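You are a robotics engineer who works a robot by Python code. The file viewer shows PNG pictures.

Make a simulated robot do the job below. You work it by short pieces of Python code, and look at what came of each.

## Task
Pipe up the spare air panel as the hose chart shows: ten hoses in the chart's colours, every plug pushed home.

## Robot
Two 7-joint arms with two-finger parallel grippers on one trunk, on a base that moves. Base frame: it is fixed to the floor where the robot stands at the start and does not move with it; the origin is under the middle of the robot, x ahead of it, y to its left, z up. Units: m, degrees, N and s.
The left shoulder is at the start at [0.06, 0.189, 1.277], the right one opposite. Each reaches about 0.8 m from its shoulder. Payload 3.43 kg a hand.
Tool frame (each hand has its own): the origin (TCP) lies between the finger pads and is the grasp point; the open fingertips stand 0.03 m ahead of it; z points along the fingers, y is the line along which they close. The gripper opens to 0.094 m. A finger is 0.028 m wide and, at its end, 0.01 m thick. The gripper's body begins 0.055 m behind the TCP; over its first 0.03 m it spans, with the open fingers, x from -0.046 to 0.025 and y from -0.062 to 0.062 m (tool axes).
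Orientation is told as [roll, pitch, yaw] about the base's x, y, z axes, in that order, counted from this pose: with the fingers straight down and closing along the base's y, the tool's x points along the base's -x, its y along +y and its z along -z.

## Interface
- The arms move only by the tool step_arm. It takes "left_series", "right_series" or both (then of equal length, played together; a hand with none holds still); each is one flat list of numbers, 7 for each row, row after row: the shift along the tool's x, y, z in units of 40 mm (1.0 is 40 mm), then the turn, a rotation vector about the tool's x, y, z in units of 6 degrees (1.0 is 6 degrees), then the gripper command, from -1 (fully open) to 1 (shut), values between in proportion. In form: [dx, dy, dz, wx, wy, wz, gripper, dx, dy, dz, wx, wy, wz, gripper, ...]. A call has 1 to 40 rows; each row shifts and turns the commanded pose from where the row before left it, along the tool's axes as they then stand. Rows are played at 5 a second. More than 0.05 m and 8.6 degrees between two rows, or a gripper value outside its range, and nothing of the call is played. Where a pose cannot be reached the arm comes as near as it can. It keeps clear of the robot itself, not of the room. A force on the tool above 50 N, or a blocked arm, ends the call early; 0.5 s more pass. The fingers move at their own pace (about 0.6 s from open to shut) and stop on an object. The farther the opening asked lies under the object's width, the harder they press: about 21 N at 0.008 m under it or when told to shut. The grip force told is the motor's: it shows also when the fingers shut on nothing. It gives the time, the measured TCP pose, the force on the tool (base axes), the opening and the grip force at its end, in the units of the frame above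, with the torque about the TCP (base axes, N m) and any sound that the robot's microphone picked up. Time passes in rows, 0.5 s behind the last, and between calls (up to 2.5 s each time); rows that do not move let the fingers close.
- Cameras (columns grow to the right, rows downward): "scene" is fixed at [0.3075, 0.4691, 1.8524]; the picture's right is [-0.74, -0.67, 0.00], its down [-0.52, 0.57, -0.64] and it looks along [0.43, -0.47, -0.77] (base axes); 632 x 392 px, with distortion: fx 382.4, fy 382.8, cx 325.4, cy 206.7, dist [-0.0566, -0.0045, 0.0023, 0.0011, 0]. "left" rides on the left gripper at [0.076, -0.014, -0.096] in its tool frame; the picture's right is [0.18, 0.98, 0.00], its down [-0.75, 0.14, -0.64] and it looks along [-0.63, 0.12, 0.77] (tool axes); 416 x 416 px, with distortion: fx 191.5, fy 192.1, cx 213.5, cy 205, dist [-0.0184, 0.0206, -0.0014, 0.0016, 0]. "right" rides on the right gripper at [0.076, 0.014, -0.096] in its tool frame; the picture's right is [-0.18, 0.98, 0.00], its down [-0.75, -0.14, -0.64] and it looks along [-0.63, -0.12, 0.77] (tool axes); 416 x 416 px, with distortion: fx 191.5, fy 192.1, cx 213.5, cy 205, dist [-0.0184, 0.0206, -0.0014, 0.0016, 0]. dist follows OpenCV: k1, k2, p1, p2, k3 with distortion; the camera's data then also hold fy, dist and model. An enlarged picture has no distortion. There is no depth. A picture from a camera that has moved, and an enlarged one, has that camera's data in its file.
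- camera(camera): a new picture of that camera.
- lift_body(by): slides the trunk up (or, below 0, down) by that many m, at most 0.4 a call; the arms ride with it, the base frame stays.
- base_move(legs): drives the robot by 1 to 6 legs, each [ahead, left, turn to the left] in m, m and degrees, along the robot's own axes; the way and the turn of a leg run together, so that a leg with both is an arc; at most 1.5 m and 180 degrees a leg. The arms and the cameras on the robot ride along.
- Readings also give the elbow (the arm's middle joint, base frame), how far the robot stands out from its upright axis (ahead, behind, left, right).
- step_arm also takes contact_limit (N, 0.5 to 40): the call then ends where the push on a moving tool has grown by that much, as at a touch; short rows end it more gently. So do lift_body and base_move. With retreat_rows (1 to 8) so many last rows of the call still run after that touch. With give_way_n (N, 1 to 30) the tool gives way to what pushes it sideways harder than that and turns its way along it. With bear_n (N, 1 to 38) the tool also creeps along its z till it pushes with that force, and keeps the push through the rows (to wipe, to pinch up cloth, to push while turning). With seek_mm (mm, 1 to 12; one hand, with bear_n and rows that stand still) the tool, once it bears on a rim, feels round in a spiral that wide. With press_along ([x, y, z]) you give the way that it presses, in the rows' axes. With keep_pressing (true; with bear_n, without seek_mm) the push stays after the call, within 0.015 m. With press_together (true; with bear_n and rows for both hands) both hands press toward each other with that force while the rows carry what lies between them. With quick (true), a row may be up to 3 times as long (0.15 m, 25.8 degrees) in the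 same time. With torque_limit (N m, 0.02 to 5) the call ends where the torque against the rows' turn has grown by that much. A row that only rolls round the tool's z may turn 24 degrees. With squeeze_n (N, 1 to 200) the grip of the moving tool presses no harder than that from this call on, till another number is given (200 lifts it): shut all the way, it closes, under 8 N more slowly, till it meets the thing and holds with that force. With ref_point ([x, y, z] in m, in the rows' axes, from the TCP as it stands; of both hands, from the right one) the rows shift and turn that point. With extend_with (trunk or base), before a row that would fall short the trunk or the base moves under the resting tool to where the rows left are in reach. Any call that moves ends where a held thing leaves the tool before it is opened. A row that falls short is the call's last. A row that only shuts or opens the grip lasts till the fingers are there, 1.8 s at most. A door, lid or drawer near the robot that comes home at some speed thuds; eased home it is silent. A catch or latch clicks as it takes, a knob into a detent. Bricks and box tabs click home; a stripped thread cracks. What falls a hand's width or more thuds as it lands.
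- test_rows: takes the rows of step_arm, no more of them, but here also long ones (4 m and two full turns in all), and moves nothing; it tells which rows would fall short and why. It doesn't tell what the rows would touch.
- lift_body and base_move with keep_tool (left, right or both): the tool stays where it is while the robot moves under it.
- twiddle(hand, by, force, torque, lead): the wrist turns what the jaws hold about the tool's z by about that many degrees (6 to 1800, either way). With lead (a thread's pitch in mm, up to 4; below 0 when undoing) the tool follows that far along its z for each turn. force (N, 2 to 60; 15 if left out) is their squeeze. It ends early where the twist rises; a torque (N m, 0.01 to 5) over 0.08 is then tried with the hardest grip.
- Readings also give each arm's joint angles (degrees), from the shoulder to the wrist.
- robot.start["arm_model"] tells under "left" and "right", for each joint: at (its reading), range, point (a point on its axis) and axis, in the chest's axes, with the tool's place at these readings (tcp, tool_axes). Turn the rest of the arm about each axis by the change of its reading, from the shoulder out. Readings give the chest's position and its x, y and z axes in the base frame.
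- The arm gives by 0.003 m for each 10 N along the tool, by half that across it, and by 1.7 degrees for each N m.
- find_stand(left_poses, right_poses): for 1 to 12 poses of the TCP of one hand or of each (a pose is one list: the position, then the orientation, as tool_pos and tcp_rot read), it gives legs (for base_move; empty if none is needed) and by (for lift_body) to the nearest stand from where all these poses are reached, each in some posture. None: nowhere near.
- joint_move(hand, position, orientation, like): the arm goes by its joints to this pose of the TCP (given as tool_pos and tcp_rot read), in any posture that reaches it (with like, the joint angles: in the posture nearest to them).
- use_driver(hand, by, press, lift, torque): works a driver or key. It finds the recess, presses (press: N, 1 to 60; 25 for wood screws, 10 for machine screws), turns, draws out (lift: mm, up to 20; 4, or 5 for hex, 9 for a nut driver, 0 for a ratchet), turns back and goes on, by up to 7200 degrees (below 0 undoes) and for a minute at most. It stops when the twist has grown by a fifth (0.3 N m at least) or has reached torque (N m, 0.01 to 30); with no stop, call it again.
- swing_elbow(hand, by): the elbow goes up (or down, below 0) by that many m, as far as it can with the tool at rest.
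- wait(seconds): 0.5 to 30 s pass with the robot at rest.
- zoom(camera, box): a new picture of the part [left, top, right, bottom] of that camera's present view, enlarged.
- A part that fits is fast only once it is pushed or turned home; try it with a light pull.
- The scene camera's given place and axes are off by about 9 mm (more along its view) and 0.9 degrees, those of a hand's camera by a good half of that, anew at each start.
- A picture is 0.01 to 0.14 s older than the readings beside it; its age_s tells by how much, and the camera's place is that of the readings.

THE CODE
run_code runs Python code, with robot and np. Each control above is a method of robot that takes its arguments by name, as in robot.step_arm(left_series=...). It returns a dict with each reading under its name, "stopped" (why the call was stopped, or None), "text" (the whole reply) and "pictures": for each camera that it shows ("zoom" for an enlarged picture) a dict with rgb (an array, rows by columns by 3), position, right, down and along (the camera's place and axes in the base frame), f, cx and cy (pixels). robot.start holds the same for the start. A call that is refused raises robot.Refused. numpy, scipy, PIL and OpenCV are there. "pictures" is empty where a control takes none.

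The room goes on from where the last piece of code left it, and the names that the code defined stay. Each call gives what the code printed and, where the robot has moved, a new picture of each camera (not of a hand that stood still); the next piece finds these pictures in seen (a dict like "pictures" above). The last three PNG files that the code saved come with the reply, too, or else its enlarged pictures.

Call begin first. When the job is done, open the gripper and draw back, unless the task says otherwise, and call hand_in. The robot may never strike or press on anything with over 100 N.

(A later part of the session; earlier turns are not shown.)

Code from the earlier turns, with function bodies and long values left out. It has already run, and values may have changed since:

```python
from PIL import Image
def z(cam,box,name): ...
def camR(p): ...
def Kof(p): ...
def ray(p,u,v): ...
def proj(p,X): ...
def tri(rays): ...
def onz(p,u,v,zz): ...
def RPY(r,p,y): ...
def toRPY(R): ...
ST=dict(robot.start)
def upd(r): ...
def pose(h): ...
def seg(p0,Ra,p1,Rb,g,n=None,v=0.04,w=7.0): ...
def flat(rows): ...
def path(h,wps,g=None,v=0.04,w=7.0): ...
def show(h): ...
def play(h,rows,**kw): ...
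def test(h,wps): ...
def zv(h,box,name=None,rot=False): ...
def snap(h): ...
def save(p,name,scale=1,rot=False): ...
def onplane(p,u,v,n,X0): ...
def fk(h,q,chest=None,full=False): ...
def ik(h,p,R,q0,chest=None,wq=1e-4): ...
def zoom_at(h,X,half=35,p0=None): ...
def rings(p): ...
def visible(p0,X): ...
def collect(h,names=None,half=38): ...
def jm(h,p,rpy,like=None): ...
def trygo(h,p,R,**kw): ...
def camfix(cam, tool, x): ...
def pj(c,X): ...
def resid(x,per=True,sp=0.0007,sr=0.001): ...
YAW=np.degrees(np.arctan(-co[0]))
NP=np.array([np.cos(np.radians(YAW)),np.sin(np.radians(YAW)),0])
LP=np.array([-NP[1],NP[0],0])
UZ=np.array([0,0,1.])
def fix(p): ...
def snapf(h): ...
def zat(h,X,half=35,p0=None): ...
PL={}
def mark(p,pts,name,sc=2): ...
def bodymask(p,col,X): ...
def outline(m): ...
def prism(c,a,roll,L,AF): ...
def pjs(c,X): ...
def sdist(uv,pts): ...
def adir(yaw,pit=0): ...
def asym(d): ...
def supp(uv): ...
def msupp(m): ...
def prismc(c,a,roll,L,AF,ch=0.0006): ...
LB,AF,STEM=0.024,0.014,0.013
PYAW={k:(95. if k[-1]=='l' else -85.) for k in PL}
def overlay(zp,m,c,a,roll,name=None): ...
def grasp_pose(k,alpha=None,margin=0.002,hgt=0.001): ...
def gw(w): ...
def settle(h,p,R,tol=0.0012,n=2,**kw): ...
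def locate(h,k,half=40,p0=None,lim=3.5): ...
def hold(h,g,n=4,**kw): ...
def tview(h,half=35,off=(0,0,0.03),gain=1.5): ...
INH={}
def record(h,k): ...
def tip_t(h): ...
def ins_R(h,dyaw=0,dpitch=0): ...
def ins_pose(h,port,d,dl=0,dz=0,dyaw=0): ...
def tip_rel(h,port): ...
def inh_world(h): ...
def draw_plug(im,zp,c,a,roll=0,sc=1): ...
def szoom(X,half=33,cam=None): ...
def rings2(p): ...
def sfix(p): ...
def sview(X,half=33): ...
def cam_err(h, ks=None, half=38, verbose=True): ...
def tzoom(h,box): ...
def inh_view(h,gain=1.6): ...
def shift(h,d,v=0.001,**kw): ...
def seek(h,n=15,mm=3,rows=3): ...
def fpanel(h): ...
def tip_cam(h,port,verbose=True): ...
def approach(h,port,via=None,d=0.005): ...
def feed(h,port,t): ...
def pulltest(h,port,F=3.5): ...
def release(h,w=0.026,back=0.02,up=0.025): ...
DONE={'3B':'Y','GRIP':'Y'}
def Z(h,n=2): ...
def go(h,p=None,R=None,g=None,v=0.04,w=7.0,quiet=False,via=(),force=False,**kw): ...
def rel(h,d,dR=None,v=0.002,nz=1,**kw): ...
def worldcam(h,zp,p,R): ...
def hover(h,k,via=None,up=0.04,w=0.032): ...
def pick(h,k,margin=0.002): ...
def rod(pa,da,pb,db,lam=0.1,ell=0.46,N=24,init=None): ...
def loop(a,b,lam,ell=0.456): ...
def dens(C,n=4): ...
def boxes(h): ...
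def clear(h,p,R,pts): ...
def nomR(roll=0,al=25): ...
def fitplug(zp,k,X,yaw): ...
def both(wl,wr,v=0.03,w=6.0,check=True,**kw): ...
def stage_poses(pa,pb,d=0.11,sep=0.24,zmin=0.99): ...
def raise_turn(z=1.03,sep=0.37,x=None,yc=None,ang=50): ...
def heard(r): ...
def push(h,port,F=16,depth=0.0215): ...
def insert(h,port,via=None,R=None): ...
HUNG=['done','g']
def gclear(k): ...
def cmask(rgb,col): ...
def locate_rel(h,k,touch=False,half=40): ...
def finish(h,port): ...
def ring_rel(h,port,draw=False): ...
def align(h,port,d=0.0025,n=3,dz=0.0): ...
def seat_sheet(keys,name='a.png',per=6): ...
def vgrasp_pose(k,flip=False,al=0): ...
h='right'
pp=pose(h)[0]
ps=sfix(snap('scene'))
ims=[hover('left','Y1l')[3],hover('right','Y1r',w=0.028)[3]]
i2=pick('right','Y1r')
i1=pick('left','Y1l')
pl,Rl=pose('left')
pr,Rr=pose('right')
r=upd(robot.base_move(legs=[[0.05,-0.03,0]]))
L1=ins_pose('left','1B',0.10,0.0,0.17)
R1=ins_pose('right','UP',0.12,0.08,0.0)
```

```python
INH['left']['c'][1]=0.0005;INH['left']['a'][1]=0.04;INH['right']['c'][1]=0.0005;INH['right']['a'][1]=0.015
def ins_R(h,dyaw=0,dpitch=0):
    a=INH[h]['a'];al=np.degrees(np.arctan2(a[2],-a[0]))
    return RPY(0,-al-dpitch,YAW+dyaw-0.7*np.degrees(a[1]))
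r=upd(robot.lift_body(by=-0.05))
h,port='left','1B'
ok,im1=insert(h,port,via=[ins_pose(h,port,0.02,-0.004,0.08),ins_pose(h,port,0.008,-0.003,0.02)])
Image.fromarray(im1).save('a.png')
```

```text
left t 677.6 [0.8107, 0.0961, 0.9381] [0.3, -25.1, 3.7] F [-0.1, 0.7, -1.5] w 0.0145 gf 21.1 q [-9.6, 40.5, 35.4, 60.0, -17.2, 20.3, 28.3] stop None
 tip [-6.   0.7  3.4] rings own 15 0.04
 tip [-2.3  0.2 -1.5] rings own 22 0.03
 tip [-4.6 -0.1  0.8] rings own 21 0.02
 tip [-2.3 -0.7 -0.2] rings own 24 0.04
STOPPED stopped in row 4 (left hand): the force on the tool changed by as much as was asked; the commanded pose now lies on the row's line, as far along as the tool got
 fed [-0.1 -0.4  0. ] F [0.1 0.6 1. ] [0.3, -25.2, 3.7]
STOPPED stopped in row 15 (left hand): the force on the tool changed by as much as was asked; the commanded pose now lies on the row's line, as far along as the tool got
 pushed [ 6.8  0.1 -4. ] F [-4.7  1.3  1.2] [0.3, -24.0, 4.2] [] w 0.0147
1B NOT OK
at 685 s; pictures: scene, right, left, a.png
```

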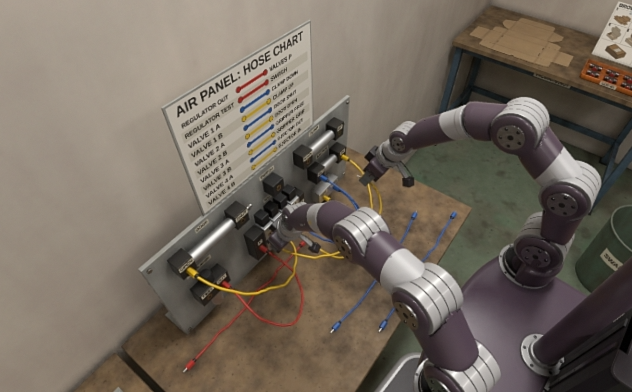

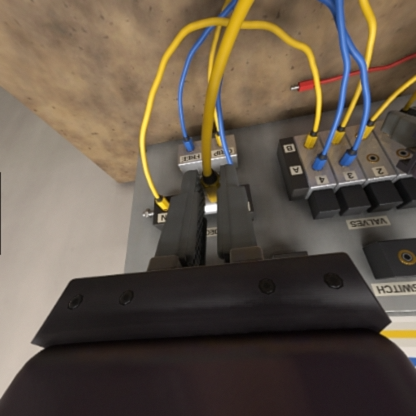

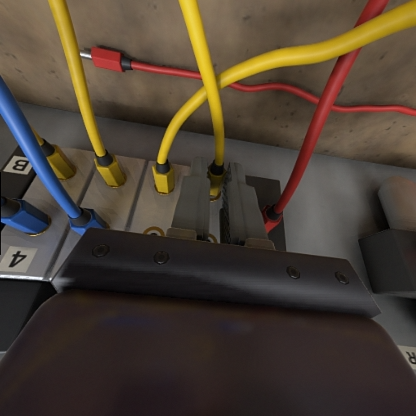

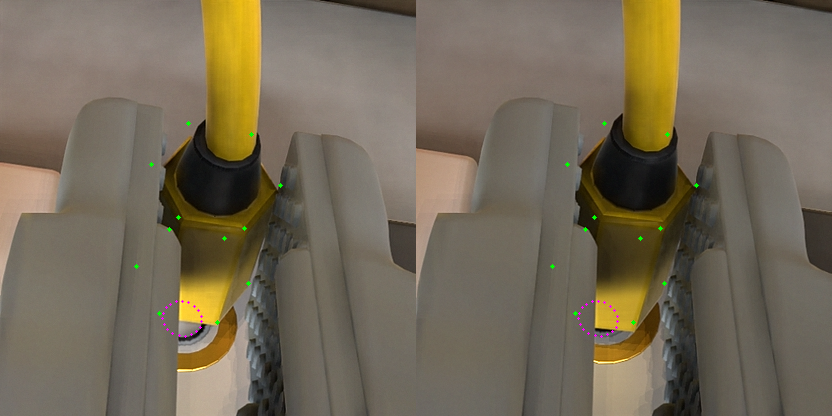

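```python
rel(h,-NP*0.001);print(tip_rel(h,port),fpanel(h),ST['left_tcp_rot'])
ims=[]
for i in range(2):
    rel(h,UZ*0.002,v=0.001,nz=2);print(tip_rel(h,port),fpanel(h),ST['left_tcp_rot'],ring_rel(h,port));ims.append(inh_view(h))
Image.fromarray(np.hstack(ims)).save('a.png')
```

```text
[ 6.7929 -0.0498 -3.8846] [-0.9  3.9 -0.1] [0.3, -24.2, 3.9]
[ 6.9276  0.1629 -2.3238] [-2.7  1.8 -1.7] [0.3, -24.0, 3.8] (array([ 0.0069, -0.0001, -0.0015]), 17, np.float64(0.0663178006388189))
[ 6.5764  0.6983 -1.2238] [-2.8  2.6 -3.3] [0.3, -24.0, 3.8] (array([ 0.0066, -0.0001, -0.0004]), 16, np.float64(0.04217303628231608))
at 688 s; pictures: scene, a.png
```

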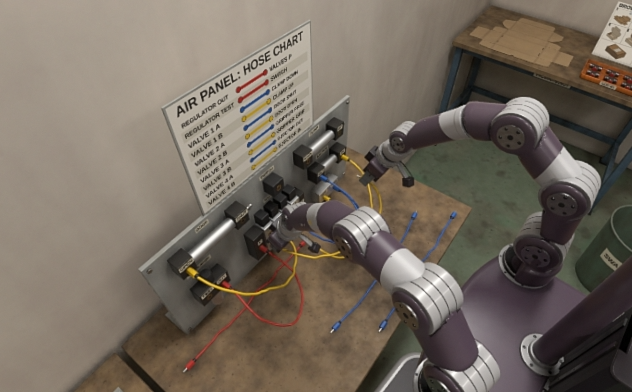

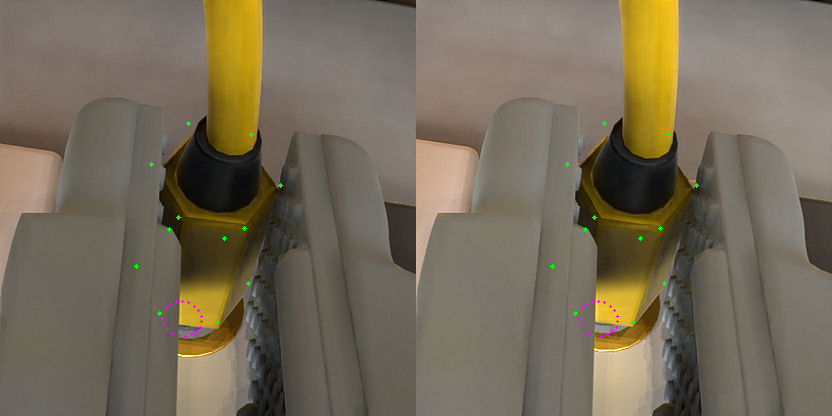

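```python
rel(h,LP*0.0003-UZ*0.0002,nz=0)
r=push(h,port);im=inh_view(h);Image.fromarray(im).save('a.png')
ok=False
if heard(r) and tip_rel(h,port)[0]>9.5: ok=pulltest(h,port)
print(ok)
```

```text
STOPPED stopped in row 12 (left hand): the force on the tool changed by as much as was asked; the commanded pose now lies on the row's line, as far along as the tool got
 pushed [11.8  0.2 -0.2] F [-1.2  1.2 -1.7] [0.3, -23.6, 4.0] ['heard: snap'] w 0.0147
 pull test: F 5.0 depth 11.8 -> 11.3
True
at 694 s; pictures: scene, left, a.png
```

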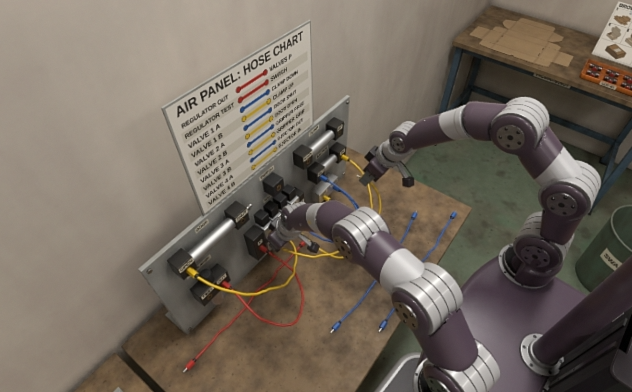

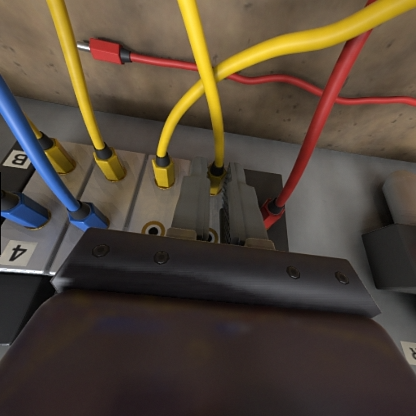

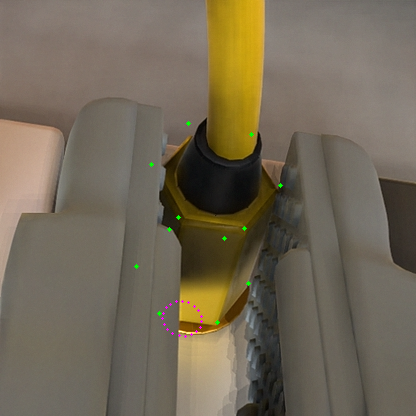

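```python
DONE['1B']='Y'
release(h,0.023,back=0.006,up=0.04)
go(h,pose(h)[0]-NP*0.14+UZ*0.19+LP*0.08,None,via=[(pose(h)[0]-NP*0.03+UZ*0.09,None)])
r=upd(robot.lift_body(by=0.04))
h,port='right','UP'
p,R=ins_pose(h,port,0.008);go(h,p,R,via=[ins_pose(h,port,0.05,0.03,0.0)],v=0.015,contact_limit=6)
print(fpanel(h),ST['right_wrist_torque'])
Image.fromarray(inh_view(h)).save('a.png')
```

```text
left t 696.7 [0.8225, 0.0964, 0.9779] [0.2, -24.9, 3.7] F [-0.4, -0.5, 0.1] w 0.0227 gf 0.0 q [-9.3, 39.2, 31.3, 59.8, -12.9, 26.0, 23.5] stop None
left t 699.1 [0.6748, 0.163, 1.1687] [0.2, -24.8, 3.6] F [0.4, -0.2, 0.3] w 0.0227 gf 0.1 q [-2.3, -6.0, 31.8, 93.0, -4.5, 36.5, 9.1] stop None
right t 707.4 [0.8417, -0.2528, 1.1268] [-0.2, -24.8, 4.8] F [-0.8, 0.6, -1.1] w 0.0145 gf 20.7 q [5.7, 35.1, 23.6, 55.1, 6.5, 41.8, -14.4] stop None
[-0.7  0.7 -1.1] [0.01, 0.0, -0.01]
at 708 s; pictures: scene, right, left, a.png
```

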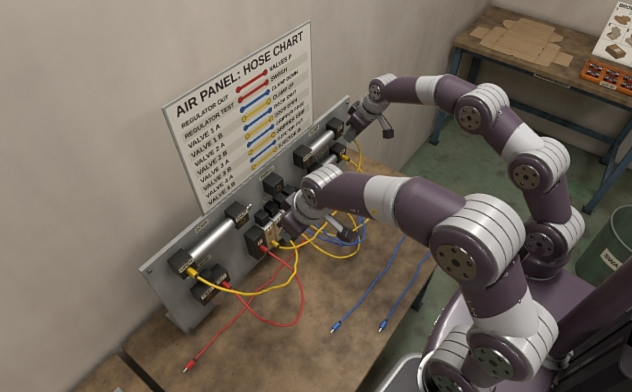

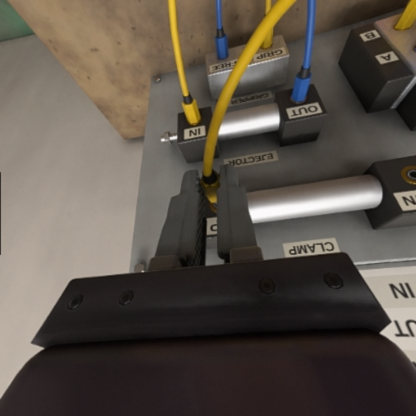

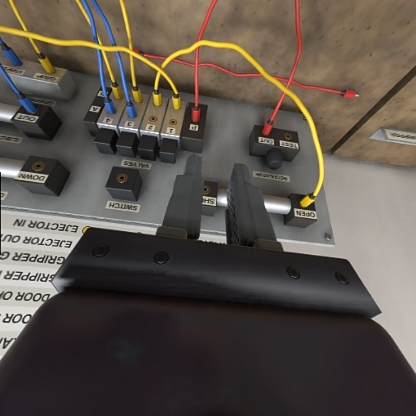

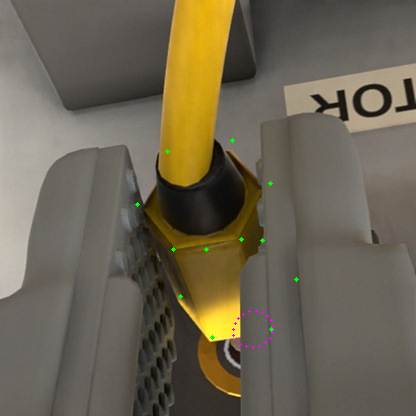

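```python
def finish(h,port):
    for tr in range(3):
        t=align(h,port,dz=0.0002);feed(h,port,t)
        d=tip_rel(h,port)[0];rr_=ring_rel(h,port)
        print('  ring says',None if rr_ is None else (rr_[0]*1000).round(1))
        if d>1.4 or (d>0.3 and rr_ is not None and np.abs(rr_[0][1:]).max()<0.0008): break
        if tr==2: print(port,'NOT IN');return False,inh_view(h)
        rel(h,-NP*0.003)
    i1=inh_view(h);ok=False
    F=fpanel(h);rel(h,(LP*F[1]+UZ*F[2])*0.00015,nz=0)
    r=push(h,port);i2=inh_view(h)
    if heard(r) and tip_rel(h,port)[0]>9.5: ok=pulltest(h,port)
    print(port,'OK' if ok else 'NOT OK')
    if ok: DONE[port]=INH[h]['k'][0]
    return ok,np.hstack([i1,i2])
INH['right']['c'][1]=0.0003;INH['right']['a'][1]=0.005
ok,im=finish(h,port);Image.fromarray(im).save('a.png')
if ok: release(h,0.024);go(h,pose(h)[0]-NP*0.12+UZ*0.04-LP*0.04,None)
```

```text
tip [-7.7  1.2  1. ] rings own 18 0.02
 tip [-3.  -0.3  1. ] rings own 12 0.03
 tip [-4.3 -0.9  0.6] rings own 12 0.02
 tip [ 0.  -0.2 -0.4] rings own 13 0.05
 fed [ 1.6 -0.9 -2. ] F [-2.4  0.9 -0.3] [-0.1, -24.5, 4.7]
  ring says [ 1.6  0.6 -0.5]
STOPPED stopped in row 16 (right hand): the force on the tool changed by as much as was asked; the commanded pose now lies on the row's line, as far along as the tool got
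 pushed [12.5  0.2 -1. ] F [-9.7 -0.6  0.5] [-0.3, -23.6, 5.0] ['heard: snap'] w 0.0145
 pull test: F 3.9 depth 12.5 -> 14.0
UP OK
right t 726.0 [0.8403, -0.2539, 1.1521] [-0.1, -24.5, 4.8] F [-0.4, -0.2, -0.8] w 0.0236 gf 0.1 q [5.8, 34.5, 21.5, 54.2, 6.2, 45.7, -14.1] stop None
right t 727.6 [0.7237, -0.3039, 1.1878] [0.0, -24.6, 4.9] F [-0.2, 0.1, 0.3] w 0.0236 gf 0.1 q [14.7, 7.0, 31.4, 79.2, 12.6, 39.7, -27.8] stop None
at 728 s; pictures: scene, right, a.png
```

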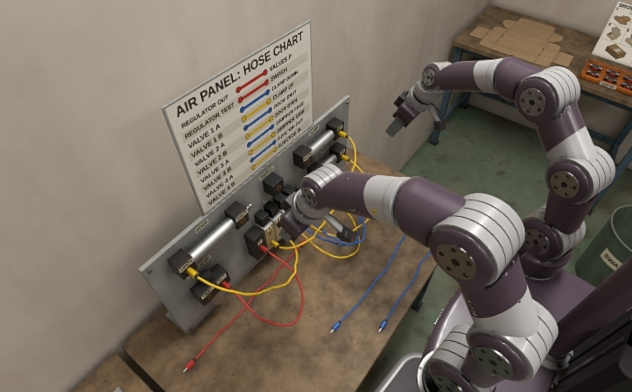

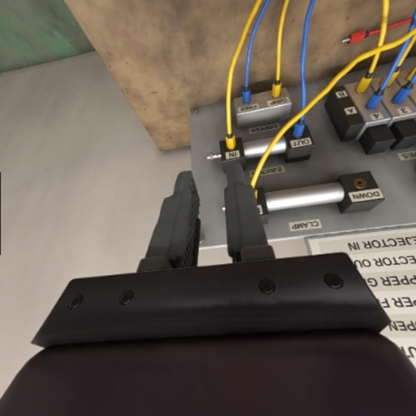

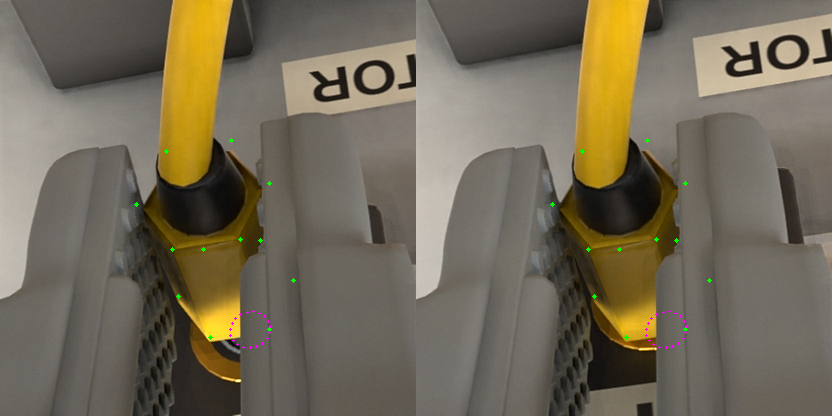

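```python
for k in('Y1l','Y1r'): PL.pop(k)
HUNG.append('d')
both([((0.58,0.14,1.06),RPY(0,-12,35))],[((0.62,-0.34,1.06),RPY(0,-12,-35))])
r=upd(robot.base_move(legs=[[-0.04,-0.03,0]]));print(r['stopped'],ST['robot x, y, heading'],ST['chest position'])
hold('left',gw(0.032),2);hold('right',gw(0.032),2)
ps=sfix(snap('scene'));PL['B3r']=onz(ps,414,216,0.807)
go('left',(0.54,0.10,0.97),RPY(0,-12,50));go('right',(0.60,-0.33,0.97),RPY(0,-12,-45))
ims=[locate('left','B3l')[1],locate('right','B3r')[1]]
Image.fromarray(np.hstack(ims)).save('b.png')
for k in('B3l','B3r'): print(k,{a:int(b[0]) for a,b in gclear(k).items()})
```

```text
left t 729.4 [0.5799, 0.1408, 1.0608] [0.0, -12.1, 34.9] F [0.7, 0.4, -0.5] w 0.0227 gf 0.1 q [-10.2, -5.4, 47.6, 103.7, -19.4, 26.8, 61.8] stop None
right t 729.4 [0.6226, -0.3403, 1.0599] [0.0, -11.9, -34.9] F [-0.7, 0.6, 0.1] w 0.0236 gf 0.1 q [17.6, 5.8, 42.6, 93.3, -8.1, 27.1, 24.2] stop None
None [0.1478, -0.0474, -0.1] [0.1512, -0.0504, 1.2137]
left t 733.8 [0.5385, 0.1012, 0.9672] [0.2, -12.0, 49.8] F [0.1, 0.5, 0.1] w 0.0317 gf 0.1 q [-13.3, 4.0, 62.3, 90.7, -32.2, 20.5, 93.2] stop None
right t 734.9 [0.5966, -0.3306, 0.973] [0.1, -12.1, -44.8] F [0.3, 0.5, 0.4] w 0.0314 gf 0.0 q [9.6, 15.7, 51.5, 84.8, -21.3, 19.2, 54.6] stop None
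B3l [0.5632 0.1366 0.807 ] 89.4 rms 0.64 moved [-0.7 -4.6  0. ]
B3r [ 0.6224 -0.3562  0.807 ] -77.8 rms 0.54 moved [ 0.1 -2.  -0. ]
B3l {'done': 104, 'g': 114, 'i': 145, 'h': 103, 'a': 63, 'f': 96, 'd': 146}
B3r {'done': 120, 'g': 105, 'i': 71, 'h': 80, 'a': 333, 'f': 306, 'd': 145}
at 735 s; pictures: scene, right, left, b.png
```

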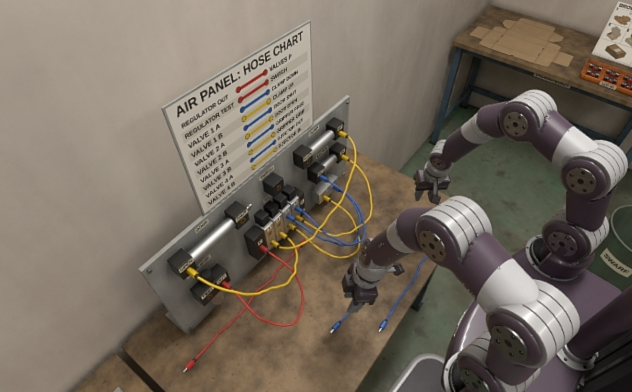

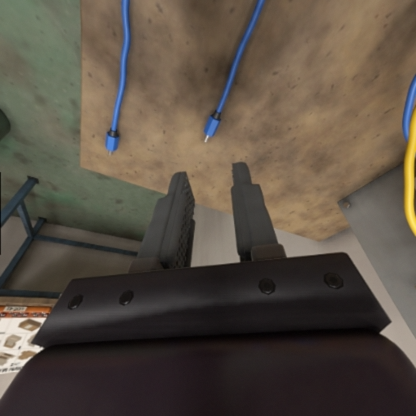

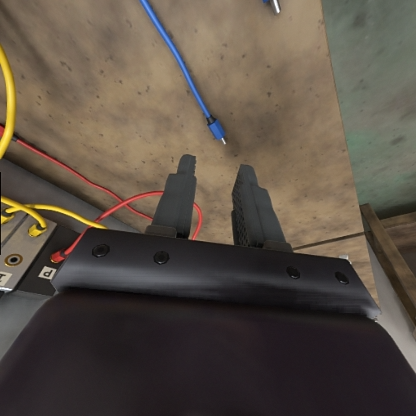

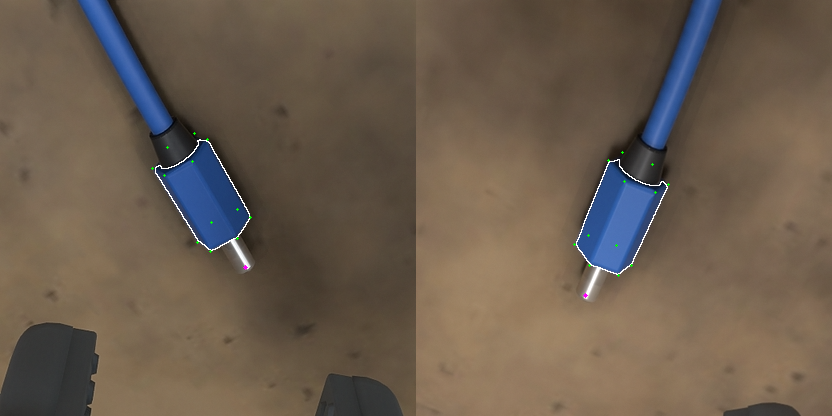

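```python
ims=[hover('left','B3l')[3],hover('right','B3r')[3]]
i2=pick('right','B3r');Image.fromarray(i2).save('a.png')
i1=pick('left','B3l')
Image.fromarray(np.vstack([i1,i2])).save('a.png')
pl,Rl=pose('left');pr,Rr=pose('right')
both([(pl+[0,-0.002,0.03],None)],[(pr+[0,0.002,0.03],None)],v=0.012)
raise_turn(z=1.13,x=0.58,yc=-0.07)
r=upd(robot.base_move(legs=[[0.03,0.05,0]]));print(r['stopped'],ST['robot x, y, heading'],ST['chest position'])
L1=ins_pose('left','1A',0.10,0.0,0.15);R1=ins_pose('right','DOWN',0.11,-0.06,0.02)
both([L1],[R1])
Image.fromarray(np.hstack([inh_view('left'),inh_view('right')])).save('b.png')
```

```text
left t 737.1 [0.5677, 0.1206, 0.8776] [-0.2, -24.8, 89.8] F [-0.1, 0.4, 0.0] w 0.0317 gf 0.0 q [-16.3, 28.5, 69.1, 58.8, -40.6, 38.1, 141.8] stop None
  B3l [0.5635 0.1368 0.807 ] 90.8 rms 0.7 moved [0.3 0.2 0. ]
right t 739.3 [0.622, -0.3385, 0.8741] [-0.2, -25.1, -78.0] F [0.8, 0.4, 0.8] w 0.0314 gf 0.1 q [2.2, 32.8, 68.4, 50.5, -50.5, 32.3, 120.1] stop None
  B3r [ 0.622  -0.3566  0.807 ] -79.2 rms 0.76 moved [-0.3 -0.4  0. ]
STOPPED stopped in row 5 (right hand): the force on the tool changed by as much as was asked; the commanded pose now lies on the row's line, as far along as the tool got
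  B3r [ 0.6231 -0.3571  0.807 ] -79.1 rms 1.06 moved [ 1.1 -0.5  0. ]
  corner z 0.8002 axial err -1.0 lat 0.6 yaw -0.1
STOPPED stopped in row 6 (right hand): the force on the tool changed by as much as was asked; the commanded pose now lies on the row's line, as far along as the tool got
  B3r [ 0.6227 -0.3567  0.807 ] -79.0 rms 1.1 moved [-0.4  0.3  0. ]
  corner z 0.7999 axial err -0.8 lat -0.7 yaw 0.1
  in hand right [-0.002  0.     0.03 ] [-0.9048  0.      0.4258] width 0.0146 grip 21.8
STOPPED stopped in row 7 (left hand): the force on the tool changed by as much as was asked; the commanded pose now lies on the row's line, as far along as the tool got
  B3l [0.5629 0.1364 0.807 ] 91.6 rms 1.07 moved [-0.6 -0.4  0. ]
  corner z 0.8 axial err 0.2 lat 0.1 yaw 0.8
  in hand left [-0.0032  0.0006  0.0304] [-0.9085  0.      0.4178] width 0.0149 grip 21.0
left t 751.7 [0.5632, 0.1203, 0.8636] [0.0, -24.7, 90.8] F [-0.3, -0.2, -0.5] w 0.0149 gf 20.8 q [-16.6, 31.0, 69.5, 56.9, -40.6, 37.9, 143.3] stop None
right t 751.7 [0.6226, -0.3398, 0.8634] [0.1, -25.2, -79.2] F [-0.3, 1.0, -0.6] w 0.0146 gf 21.2 q [2.3, 34.8, 69.2, 48.2, -51.1, 32.0, 121.8] stop None
left t 754.4 [0.5621, 0.1095, 1.1274] [0.1, -25.3, 55.2] F [-0.3, -0.2, -0.2] w 0.0145 gf 21.0 q [-18.7, -12.6, 57.0, 90.9, -36.7, 43.5, 100.8] stop None
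right t 754.4 [0.5973, -0.2544, 1.1296] [0.2, -24.8, -44.6] F [0.5, 0.1, 0.2] w 0.0146 gf 21.4 q [-7.7, -14.1, 61.8, 84.2, -33.2, 36.9, 77.1] stop None
None [0.1829, 0.0031, -0.4] [0.1853, 0.0027, 1.235]
left t 758.7 [0.7151, 0.0849, 1.1322] [-0.1, -24.8, 5.6] F [-0.9, 0.5, 1.4] w 0.0145 gf 21.2 q [-16.1, 9.4, 41.4, 79.0, -19.3, 28.2, 37.1] stop None
right t 758.7 [0.7273, -0.1629, 1.1478] [0.1, -25.4, 5.2] F [1.0, -0.3, -0.3] w 0.0146 gf 20.7 q [-2.6, 5.6, 45.0, 76.4, 2.7, 27.6, -4.9] stop None
at 759 s; pictures: scene, right, left, a.png, b.png
```

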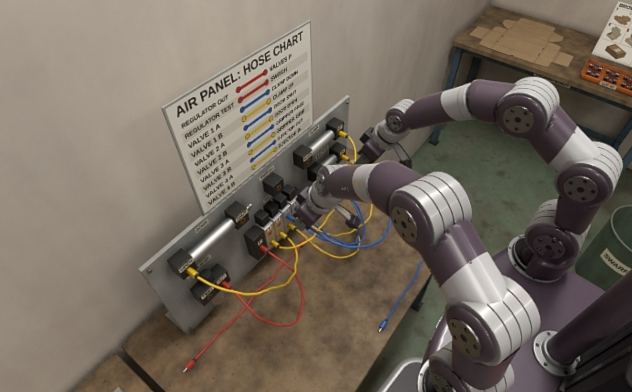

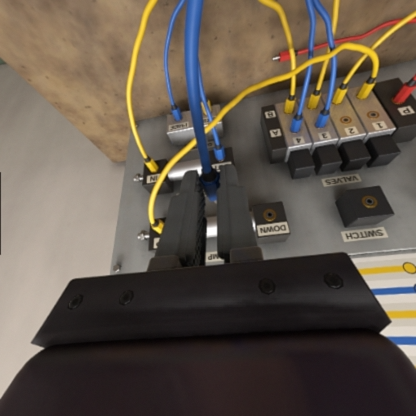

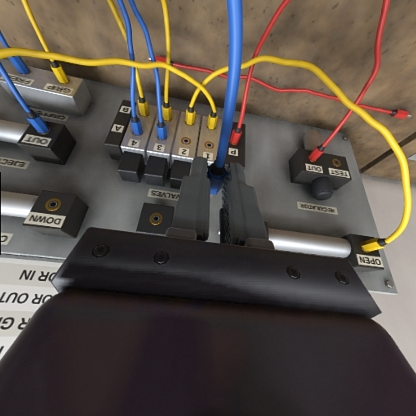

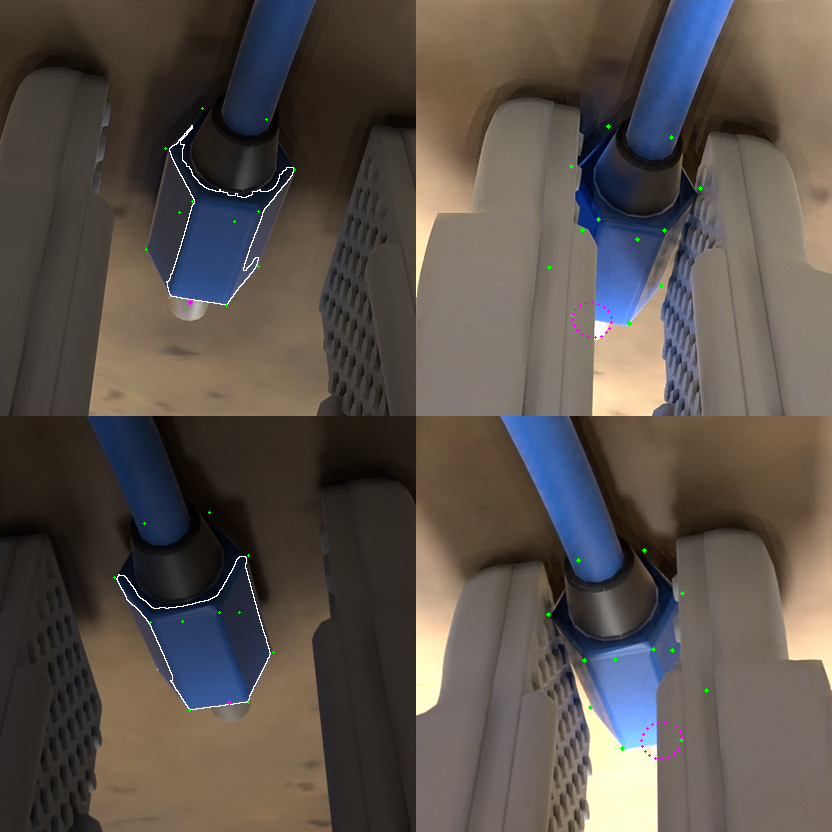

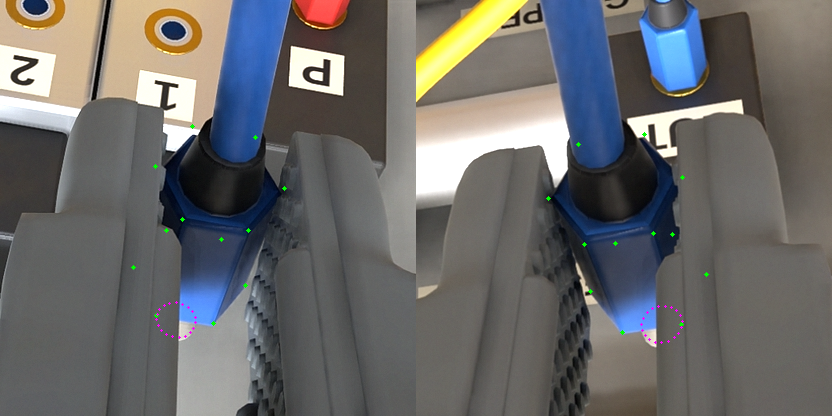

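```python
def tipup(h,deg):
    c,a=INH[h]['c'],INH[h]['a'];f=c+a*LB/2;b=np.arctan2(a[2],-a[0])-np.radians(deg)
    a=np.array([-np.cos(b),a[1],np.sin(b)]);INH[h]['a']=a;INH[h]['c']=f-a*LB/2
tipup('left',1.0);tipup('right',1.5)
r=upd(robot.lift_body(by=-0.05))
h,port='left','1A'
ok,im1=insert(h,port,via=[ins_pose(h,port,0.025,0,0.05),ins_pose(h,port,0.012,0,0.008)])
Image.fromarray(im1).save('a.png')
assert ok
release(h,0.023,back=0.008,up=0.035)
go(h,pose(h)[0]-NP*0.12+UZ*0.16+LP*0.08,None,via=[(pose(h)[0]-NP*0.03+UZ*0.07,None)])
r=upd(robot.lift_body(by=0.03))
h,port='right','DOWN'
ok,im2=insert(h,port,via=[ins_pose(h,port,0.04,0,0.005)])
Image.fromarray(np.vstack([im1,im2])).save('a.png')
if ok: release(h,0.024);go(h,pose(h)[0]-NP*0.12+UZ*0.04-LP*0.10,None)
```

```text
left t 766.6 [0.8127, 0.094, 0.9824] [0.3, -24.0, 5.1] F [-0.2, -0.2, -0.1] w 0.0145 gf 21.4 q [-11.8, 40.6, 33.8, 55.5, -15.5, 27.8, 29.5] stop None
 tip [-4.4 -0.5 -0.1] rings own 21 0.03
 fed [ 1.9  0.1 -1. ] F [-2.2  2.  -1. ] [0.4, -23.8, 5.2]
  ring says [ 1.9 -0.2 -0.1]
STOPPED stopped in row 15 (left hand): the force on the tool changed by as much as was asked; the commanded pose now lies on the row's line, as far along as the tool got
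 pushed [12.9  0.9 -0.9] F [-7.7  1.8 -0.1] [0.7, -23.1, 5.2] ['heard: snap'] w 0.0145
 pull test: F 3.9 depth 12.9 -> 12.9
1A OK
left t 776.3 [0.8193, 0.0969, 1.0164] [0.2, -23.9, 5.0] F [0.3, -0.8, -0.2] w 0.0224 gf 0.1 q [-11.3, 39.4, 30.6, 55.1, -12.7, 32.5, 26.0] stop None
left t 778.3 [0.6947, 0.1656, 1.1796] [0.2, -23.9, 5.0] F [-0.2, 0.3, 0.0] w 0.0224 gf 0.1 q [-4.8, -1.0, 33.6, 84.9, -6.7, 39.1, 14.4] stop None
right t 785.1 [0.8295, -0.0918, 1.1279] [0.0, -23.8, 5.4] F [0.7, 0.0, -1.0] w 0.0146 gf 21.3 q [-10.1, 34.4, 28.4, 49.5, -2.6, 43.7, 6.1] stop None
 tip [-6.5  2.3  1.3] rings own 24 0.11
 tip [-1.3  0.4  0.9] rings own 14 0.07
 tip [-1.2 -0.   0.3] rings own 14 0.07
 fed [ 3.7  0.4 -2. ] F [-2.4  0.4 -2.3] [0.0, -23.4, 5.5]
  ring says [ 3.7  0.3 -1. ]
 pushed [14.1  0.1 -0.8] F [-15.4   2.2  -1.3] [0.1, -22.6, 5.5] ['heard: snap'] w 0.0146
 pull test: F 5.9 depth 14.1 -> 14.5
DOWN OK
right t 797.4 [0.8303, -0.0963, 1.1497] [0.1, -23.9, 5.5] F [-0.4, 0.1, -0.2] w 0.0235 gf 0.1 q [-9.5, 34.0, 26.3, 48.9, -2.1, 46.9, 4.9] stop None
right t 799.3 [0.7194, -0.2041, 1.1955] [0.1, -23.9, 5.5] F [-0.3, -0.3, 0.3] w 0.0235 gf 0.1 q [3.4, 2.8, 37.6, 75.8, 5.8, 40.3, -12.7] stop None
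at 799 s; pictures: scene, right, left, a.png
```

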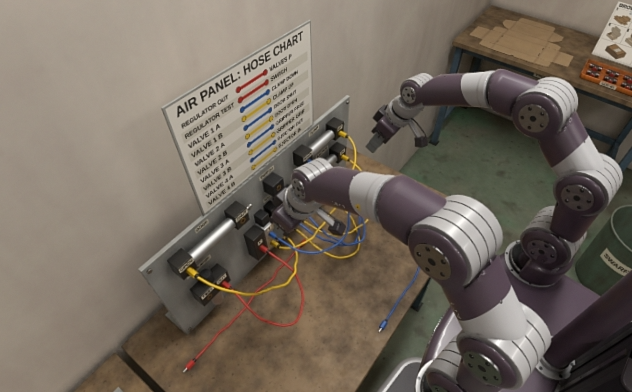

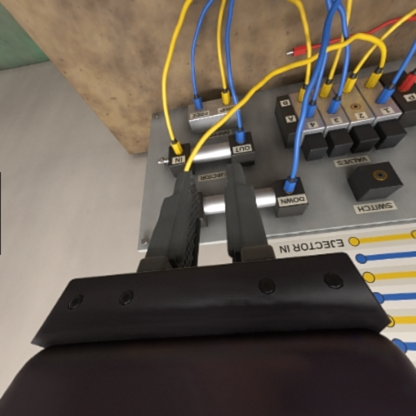

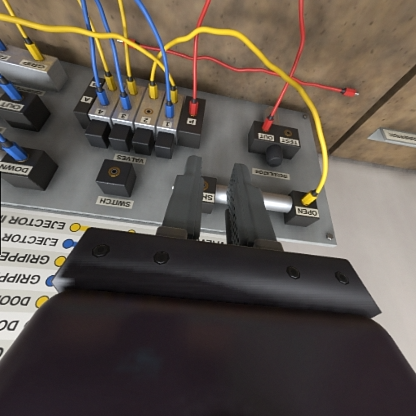

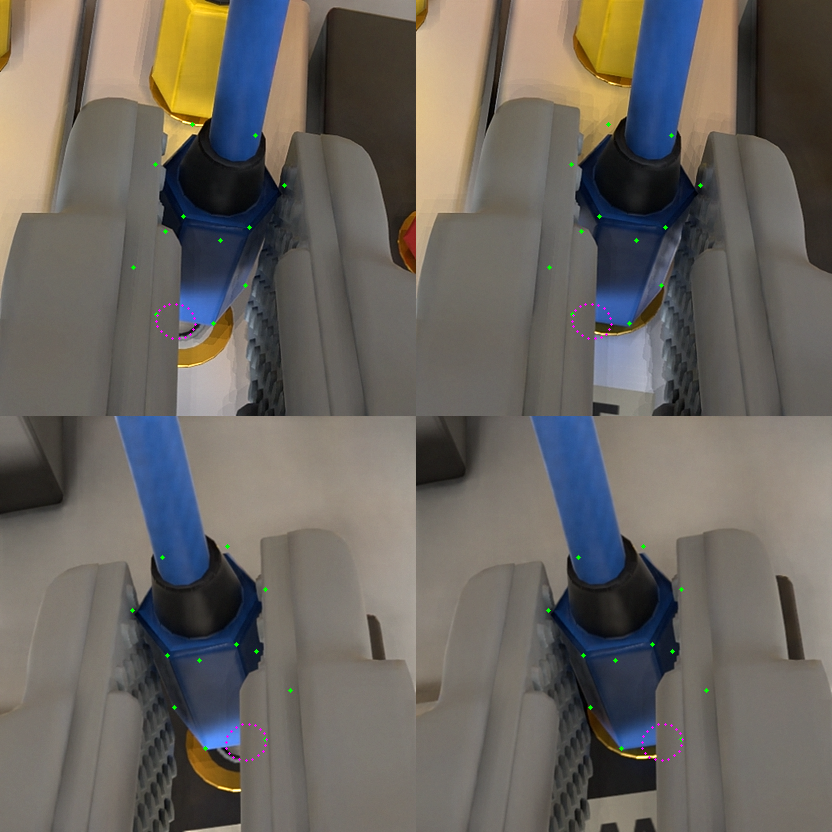

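```python
for k in('B3l','B3r'): PL.pop(k)
HUNG.append('c')
both([((0.58,0.18,1.08),RPY(0,-12,35))],[((0.62,-0.28,1.08),RPY(0,-12,-35))])
r=upd(robot.base_move(legs=[[-0.09,-0.17,0]]));print(r['stopped'],ST['robot x, y, heading'],ST['chest position'])
r=upd(robot.lift_body(by=-0.04))
hold('left',gw(0.032),2);hold('right',gw(0.032),2)
PL['B4l']=np.array([0.472,0.044,0.807]);PL['B4r']=np.array([0.524,-0.451,0.807])
go('left',(0.45,0.01,0.97),RPY(0,-12,50));go('right',(0.50,-0.42,0.97),RPY(0,-12,-45))
ims=[locate('left','B4l')[1],locate('right','B4r')[1]]
Image.fromarray(np.hstack(ims)).save('b.png')
```

```text
left t 801.3 [0.581, 0.1808, 1.0797] [0.1, -12.1, 34.8] F [0.4, -0.7, 0.8] w 0.0224 gf 0.1 q [-6.0, -5.3, 45.4, 103.1, -16.7, 28.7, 55.1] stop None
right t 801.3 [0.6179, -0.283, 1.0776] [-0.2, -11.7, -34.9] F [0.1, -0.1, 0.7] w 0.0235 gf 0.1 q [11.3, -0.1, 49.1, 88.9, -9.4, 31.7, 31.1] stop None
None [0.0928, -0.1689, 0.2] [0.0935, -0.1671, 1.2194]
left t 807.5 [0.4485, 0.0089, 0.9657] [-0.1, -11.9, 49.9] F [0.6, -0.5, -0.1] w 0.0316 gf 0.1 q [-9.6, -5.5, 60.1, 102.7, -32.2, 19.3, 89.6] stop None
right t 808.5 [0.5044, -0.4206, 0.9702] [0.2, -12.1, -45.2] F [-0.2, 0.8, -0.4] w 0.0319 gf 0.1 q [6.1, 0.6, 59.7, 89.9, -21.0, 21.5, 58.2] stop None
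B4l [0.4631 0.0429 0.807 ] 96.0 rms 0.62 moved [-8.9 -1.1  0. ]
B4r [ 0.5194 -0.4523  0.807 ] -83.5 rms 0.79 moved [-4.6 -1.3  0. ]
at 809 s; pictures: scene, right, left, b.png
```

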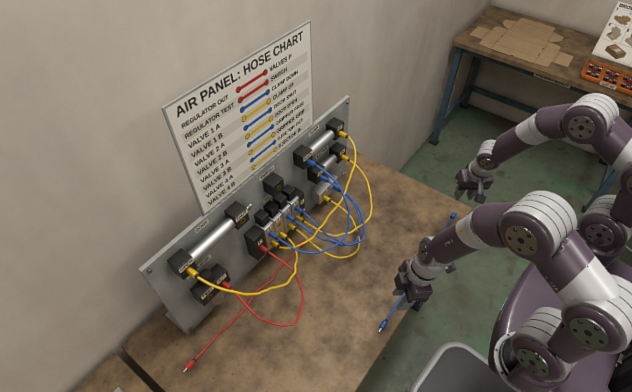

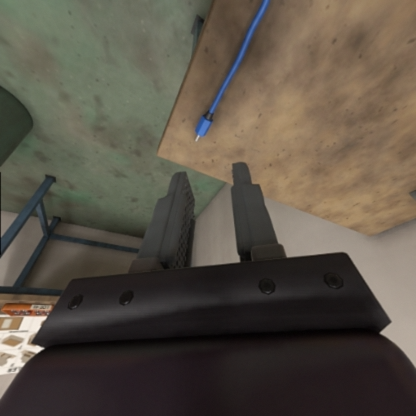

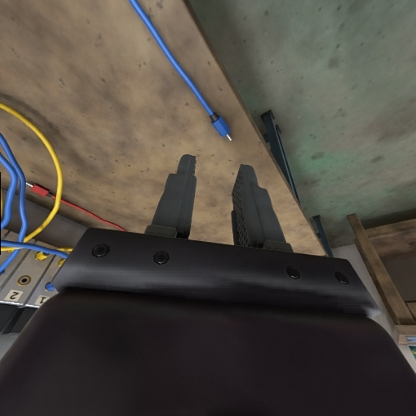

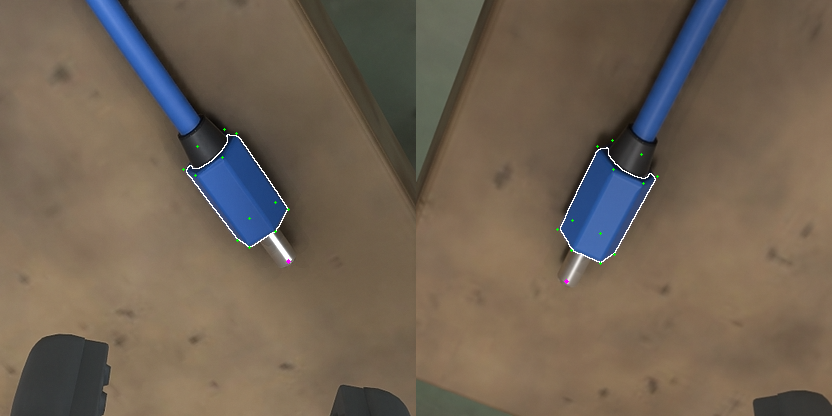

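```python
ims=[hover('left','B4l')[3],hover('right','B4r')[3]]
i2=pick('right','B4r');Image.fromarray(i2).save('a.png')
i1=pick('left','B4l')
Image.fromarray(np.vstack([i1,i2])).save('a.png')
pl,Rl=pose('left');pr,Rr=pose('right')
both([(pl+[0,-0.002,0.03],None)],[(pr+[0,0.002,0.03],None)],v=0.012)
raise_turn(z=1.13,x=0.53,yc=-0.18)
r=upd(robot.base_move(legs=[[0.0,0.32,0],[0.075,0,0]]));print(r['stopped'],ST['robot x, y, heading'],ST['chest position'])
L1=ins_pose('left','SHUT',0.12,0.11,0.04);R1=ins_pose('right','2A',0.10,0.0,0.16)
both([L1],[R1])
Image.fromarray(np.hstack([inh_view('left'),inh_view('right')])).save('b.png')
```

```text
left t 810.9 [0.4642, 0.0263, 0.8757] [-0.1, -25.3, 96.1] F [-0.3, 0.1, -0.3] w 0.0316 gf 0.0 q [-14.4, 15.5, 73.6, 69.9, -40.9, 37.8, 146.7] stop None
  B4l [0.4636 0.0404 0.807 ] 96.4 rms 1.03 moved [ 0.5 -2.5  0. ]
right t 813.1 [0.5132, -0.4356, 0.8746] [-0.4, -25.1, -83.4] F [0.6, 0.3, -0.1] w 0.0319 gf 0.1 q [-1.0, 15.4, 78.9, 59.1, -48.4, 34.4, 127.0] stop None
  B4r [ 0.5198 -0.4521  0.807 ] -83.3 rms 1.03 moved [0.4 0.1 0. ]
STOPPED stopped in row 7 (right hand): the force on the tool changed by as much as was asked; the commanded pose now lies on the row's line, as far along as the tool got
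  B4r [ 0.5197 -0.4524  0.807 ] -83.4 rms 1.42 moved [-0.1 -0.3  0. ]
  corner z 0.8006 axial err -0.3 lat -2.5 yaw -0.4
STOPPED stopped in row 6 (right hand): the force on the tool changed by as much as was asked; the commanded pose now lies on the row's line, as far along as the tool got
  B4r [ 0.519  -0.4528  0.807 ] -83.1 rms 1.19 moved [-0.7 -0.3  0. ]
  corner z 0.7999 axial err -0.5 lat -1.2 yaw 0.5
  in hand right [-0.0025  0.      0.0301] [-0.9085  0.      0.4178] width 0.0147 grip 20.9
STOPPED stopped in row 8 (left hand): the force on the tool changed by as much as was asked; the commanded pose now lies on the row's line, as far along as the tool got
  B4l [0.4643 0.0422 0.807 ] 97.5 rms 0.94 moved [0.7 1.8 0. ]
  corner z 0.7996 axial err 2.7 lat -1.1 yaw 0.9
STOPPED stopped in row 6 (left hand): the force on the tool changed by as much as was asked; the commanded pose now lies on the row's line, as far along as the tool got
  B4l [0.4642 0.0412 0.807 ] 96.4 rms 0.92 moved [-0.1 -0.9  0. ]
  corner z 0.7998 axial err -0.9 lat 1.2 yaw -0.6
STOPPED stopped in row 7 (left hand): the force on the tool changed by as much as was asked; the commanded pose now lies on the row's line, as far along as the tool got
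  B4l [0.4641 0.0421 0.807 ] 97.4 rms 1.17 moved [-0.2  0.8  0. ]
  corner z 0.8006 axial err 0.9 lat -1.4 yaw 0.8
  in hand left [-0.0036  0.0006  0.0307] [-0.9056  0.      0.4242] width 0.0145 grip 20.7
left t 832.7 [0.4636, 0.0227, 0.8628] [0.2, -25.1, 96.6] F [-0.5, 0.5, 0.3] w 0.0145 gf 21.3 q [-15.0, 18.1, 74.2, 67.6, -40.6, 37.2, 147.9] stop None
right t 832.7 [0.5179, -0.4358, 0.863] [-0.3, -24.6, -83.5] F [0.8, -0.2, -0.4] w 0.0146 gf 21.0 q [-0.7, 18.4, 78.6, 56.6, -48.4, 33.7, 126.9] stop None
left t 835.4 [0.5139, 0.0064, 1.1311] [-0.1, -25.4, 55.7] F [-0.6, -0.1, 0.2] w 0.0145 gf 20.9 q [-15.8, -14.0, 52.9, 89.0, -32.9, 48.2, 92.7] stop None
right t 835.4 [0.5487, -0.3639, 1.1301] [0.0, -25.4, -44.6] F [-0.1, -0.8, -0.5] w 0.0146 gf 20.8 q [-9.1, -13.5, 56.6, 82.6, -30.5, 42.8, 74.3] stop None
None [0.1656, 0.1691, -0.6] [0.1724, 0.1642, 1.2006]
left t 842.1 [0.6764, 0.2734, 1.1673] [-0.1, -25.6, 5.4] F [0.1, 0.1, -0.5] w 0.0145 gf 20.9 q [-13.2, -2.8, 41.1, 82.5, -13.8, 35.7, 28.6] stop None
right t 842.1 [0.7184, 0.0476, 1.1423] [-0.1, -24.9, 5.7] F [-0.4, 0.3, -0.9] w 0.0146 gf 21.1 q [-9.5, 5.7, 43.4, 71.2, -2.7, 34.7, 5.2] stop None
at 842 s; pictures: scene, right, left, a.png, b.png
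```

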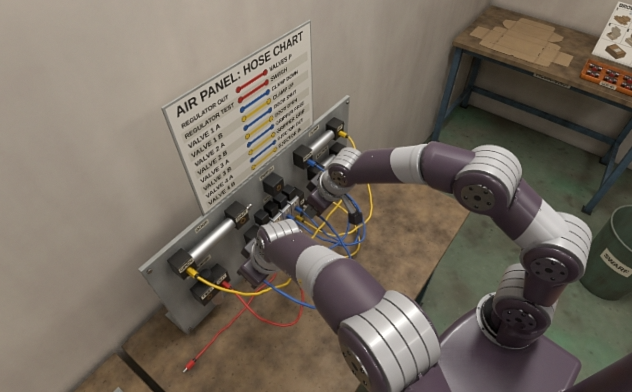

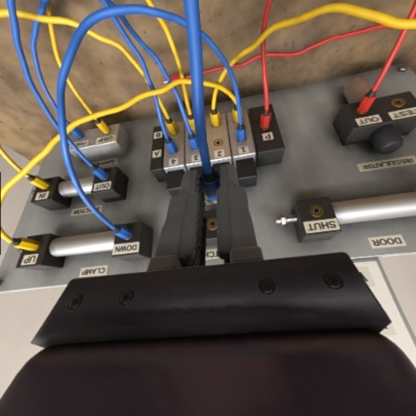

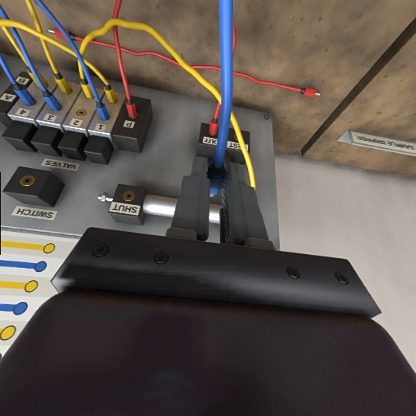

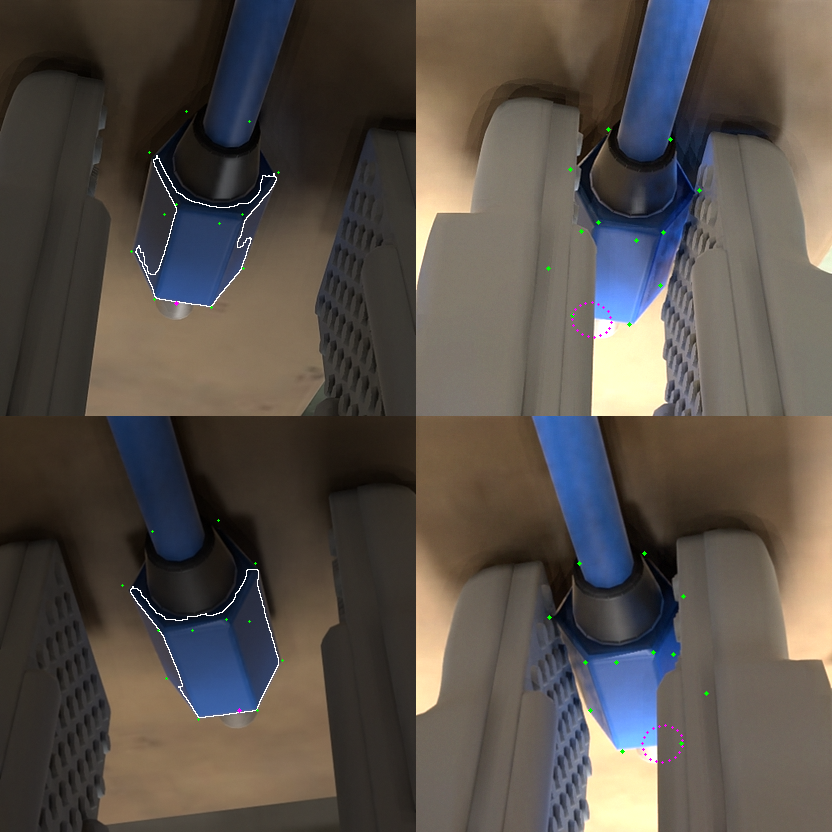

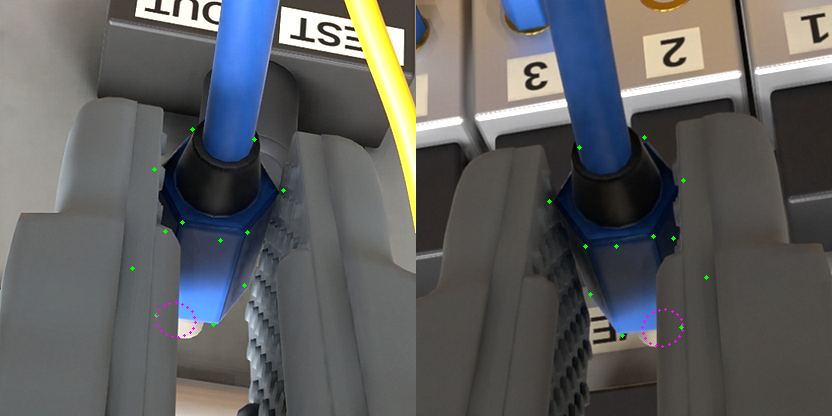

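```python
INH['left']['c']=np.array([-0.0029,0.0004,0.0304]);INH['left']['a'][1]=0.05;tipup('left',0.7)
INH['right']['c']=np.array([-0.0019,-0.0002,0.0298]);INH['right']['a'][1]=-0.02;tipup('right',0.7)
i0=np.hstack([inh_view('left'),inh_view('right')])
r=upd(robot.lift_body(by=-0.04))
h,port='right','2A'
ok,im1=insert(h,port,via=[ins_pose(h,port,0.02,0,0.06),ins_pose(h,port,0.009,0,0.012)])
Image.fromarray(np.vstack([i0,im1])).save('a.png')
```

```text
right t 850.8 [0.817, 0.0562, 0.9805] [-0.1, -24.3, 6.3] F [-0.3, 0.6, -0.7] w 0.0146 gf 21.0 q [-8.7, 40.6, 35.3, 47.4, -1.5, 32.3, 3.0] stop None
 tip [-4.9  0.7 -1. ] rings own 23 0.02
 tip [-1.7 -0.4  0.9] rings own 15 0.03
 tip [-2.6  0.4 -0.1] rings own 20 0.03
STOPPED stopped in row 7 (right hand): the force on the tool changed by as much as was asked; the commanded pose now lies on the row's line, as far along as the tool got
 fed [ 2.6 -0.9 -0.6] F [ 0.4 -0.3 -0.4] [-0.2, -23.8, 6.2]
  ring says [2.6 0.1 0.2]
STOPPED stopped in row 15 (right hand): the force on the tool changed by as much as was asked; the commanded pose now lies on the row's line, as far along as the tool got
 pushed [12.7 -1.3  0.3] F [-3.6 -0.2  1.2] [0.0, -23.6, 6.1] ['heard: snap'] w 0.0149
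 pull test: F 5.9 depth 12.7 -> 12.7
2A OK
at 861 s; pictures: scene, right, left, a.png
```

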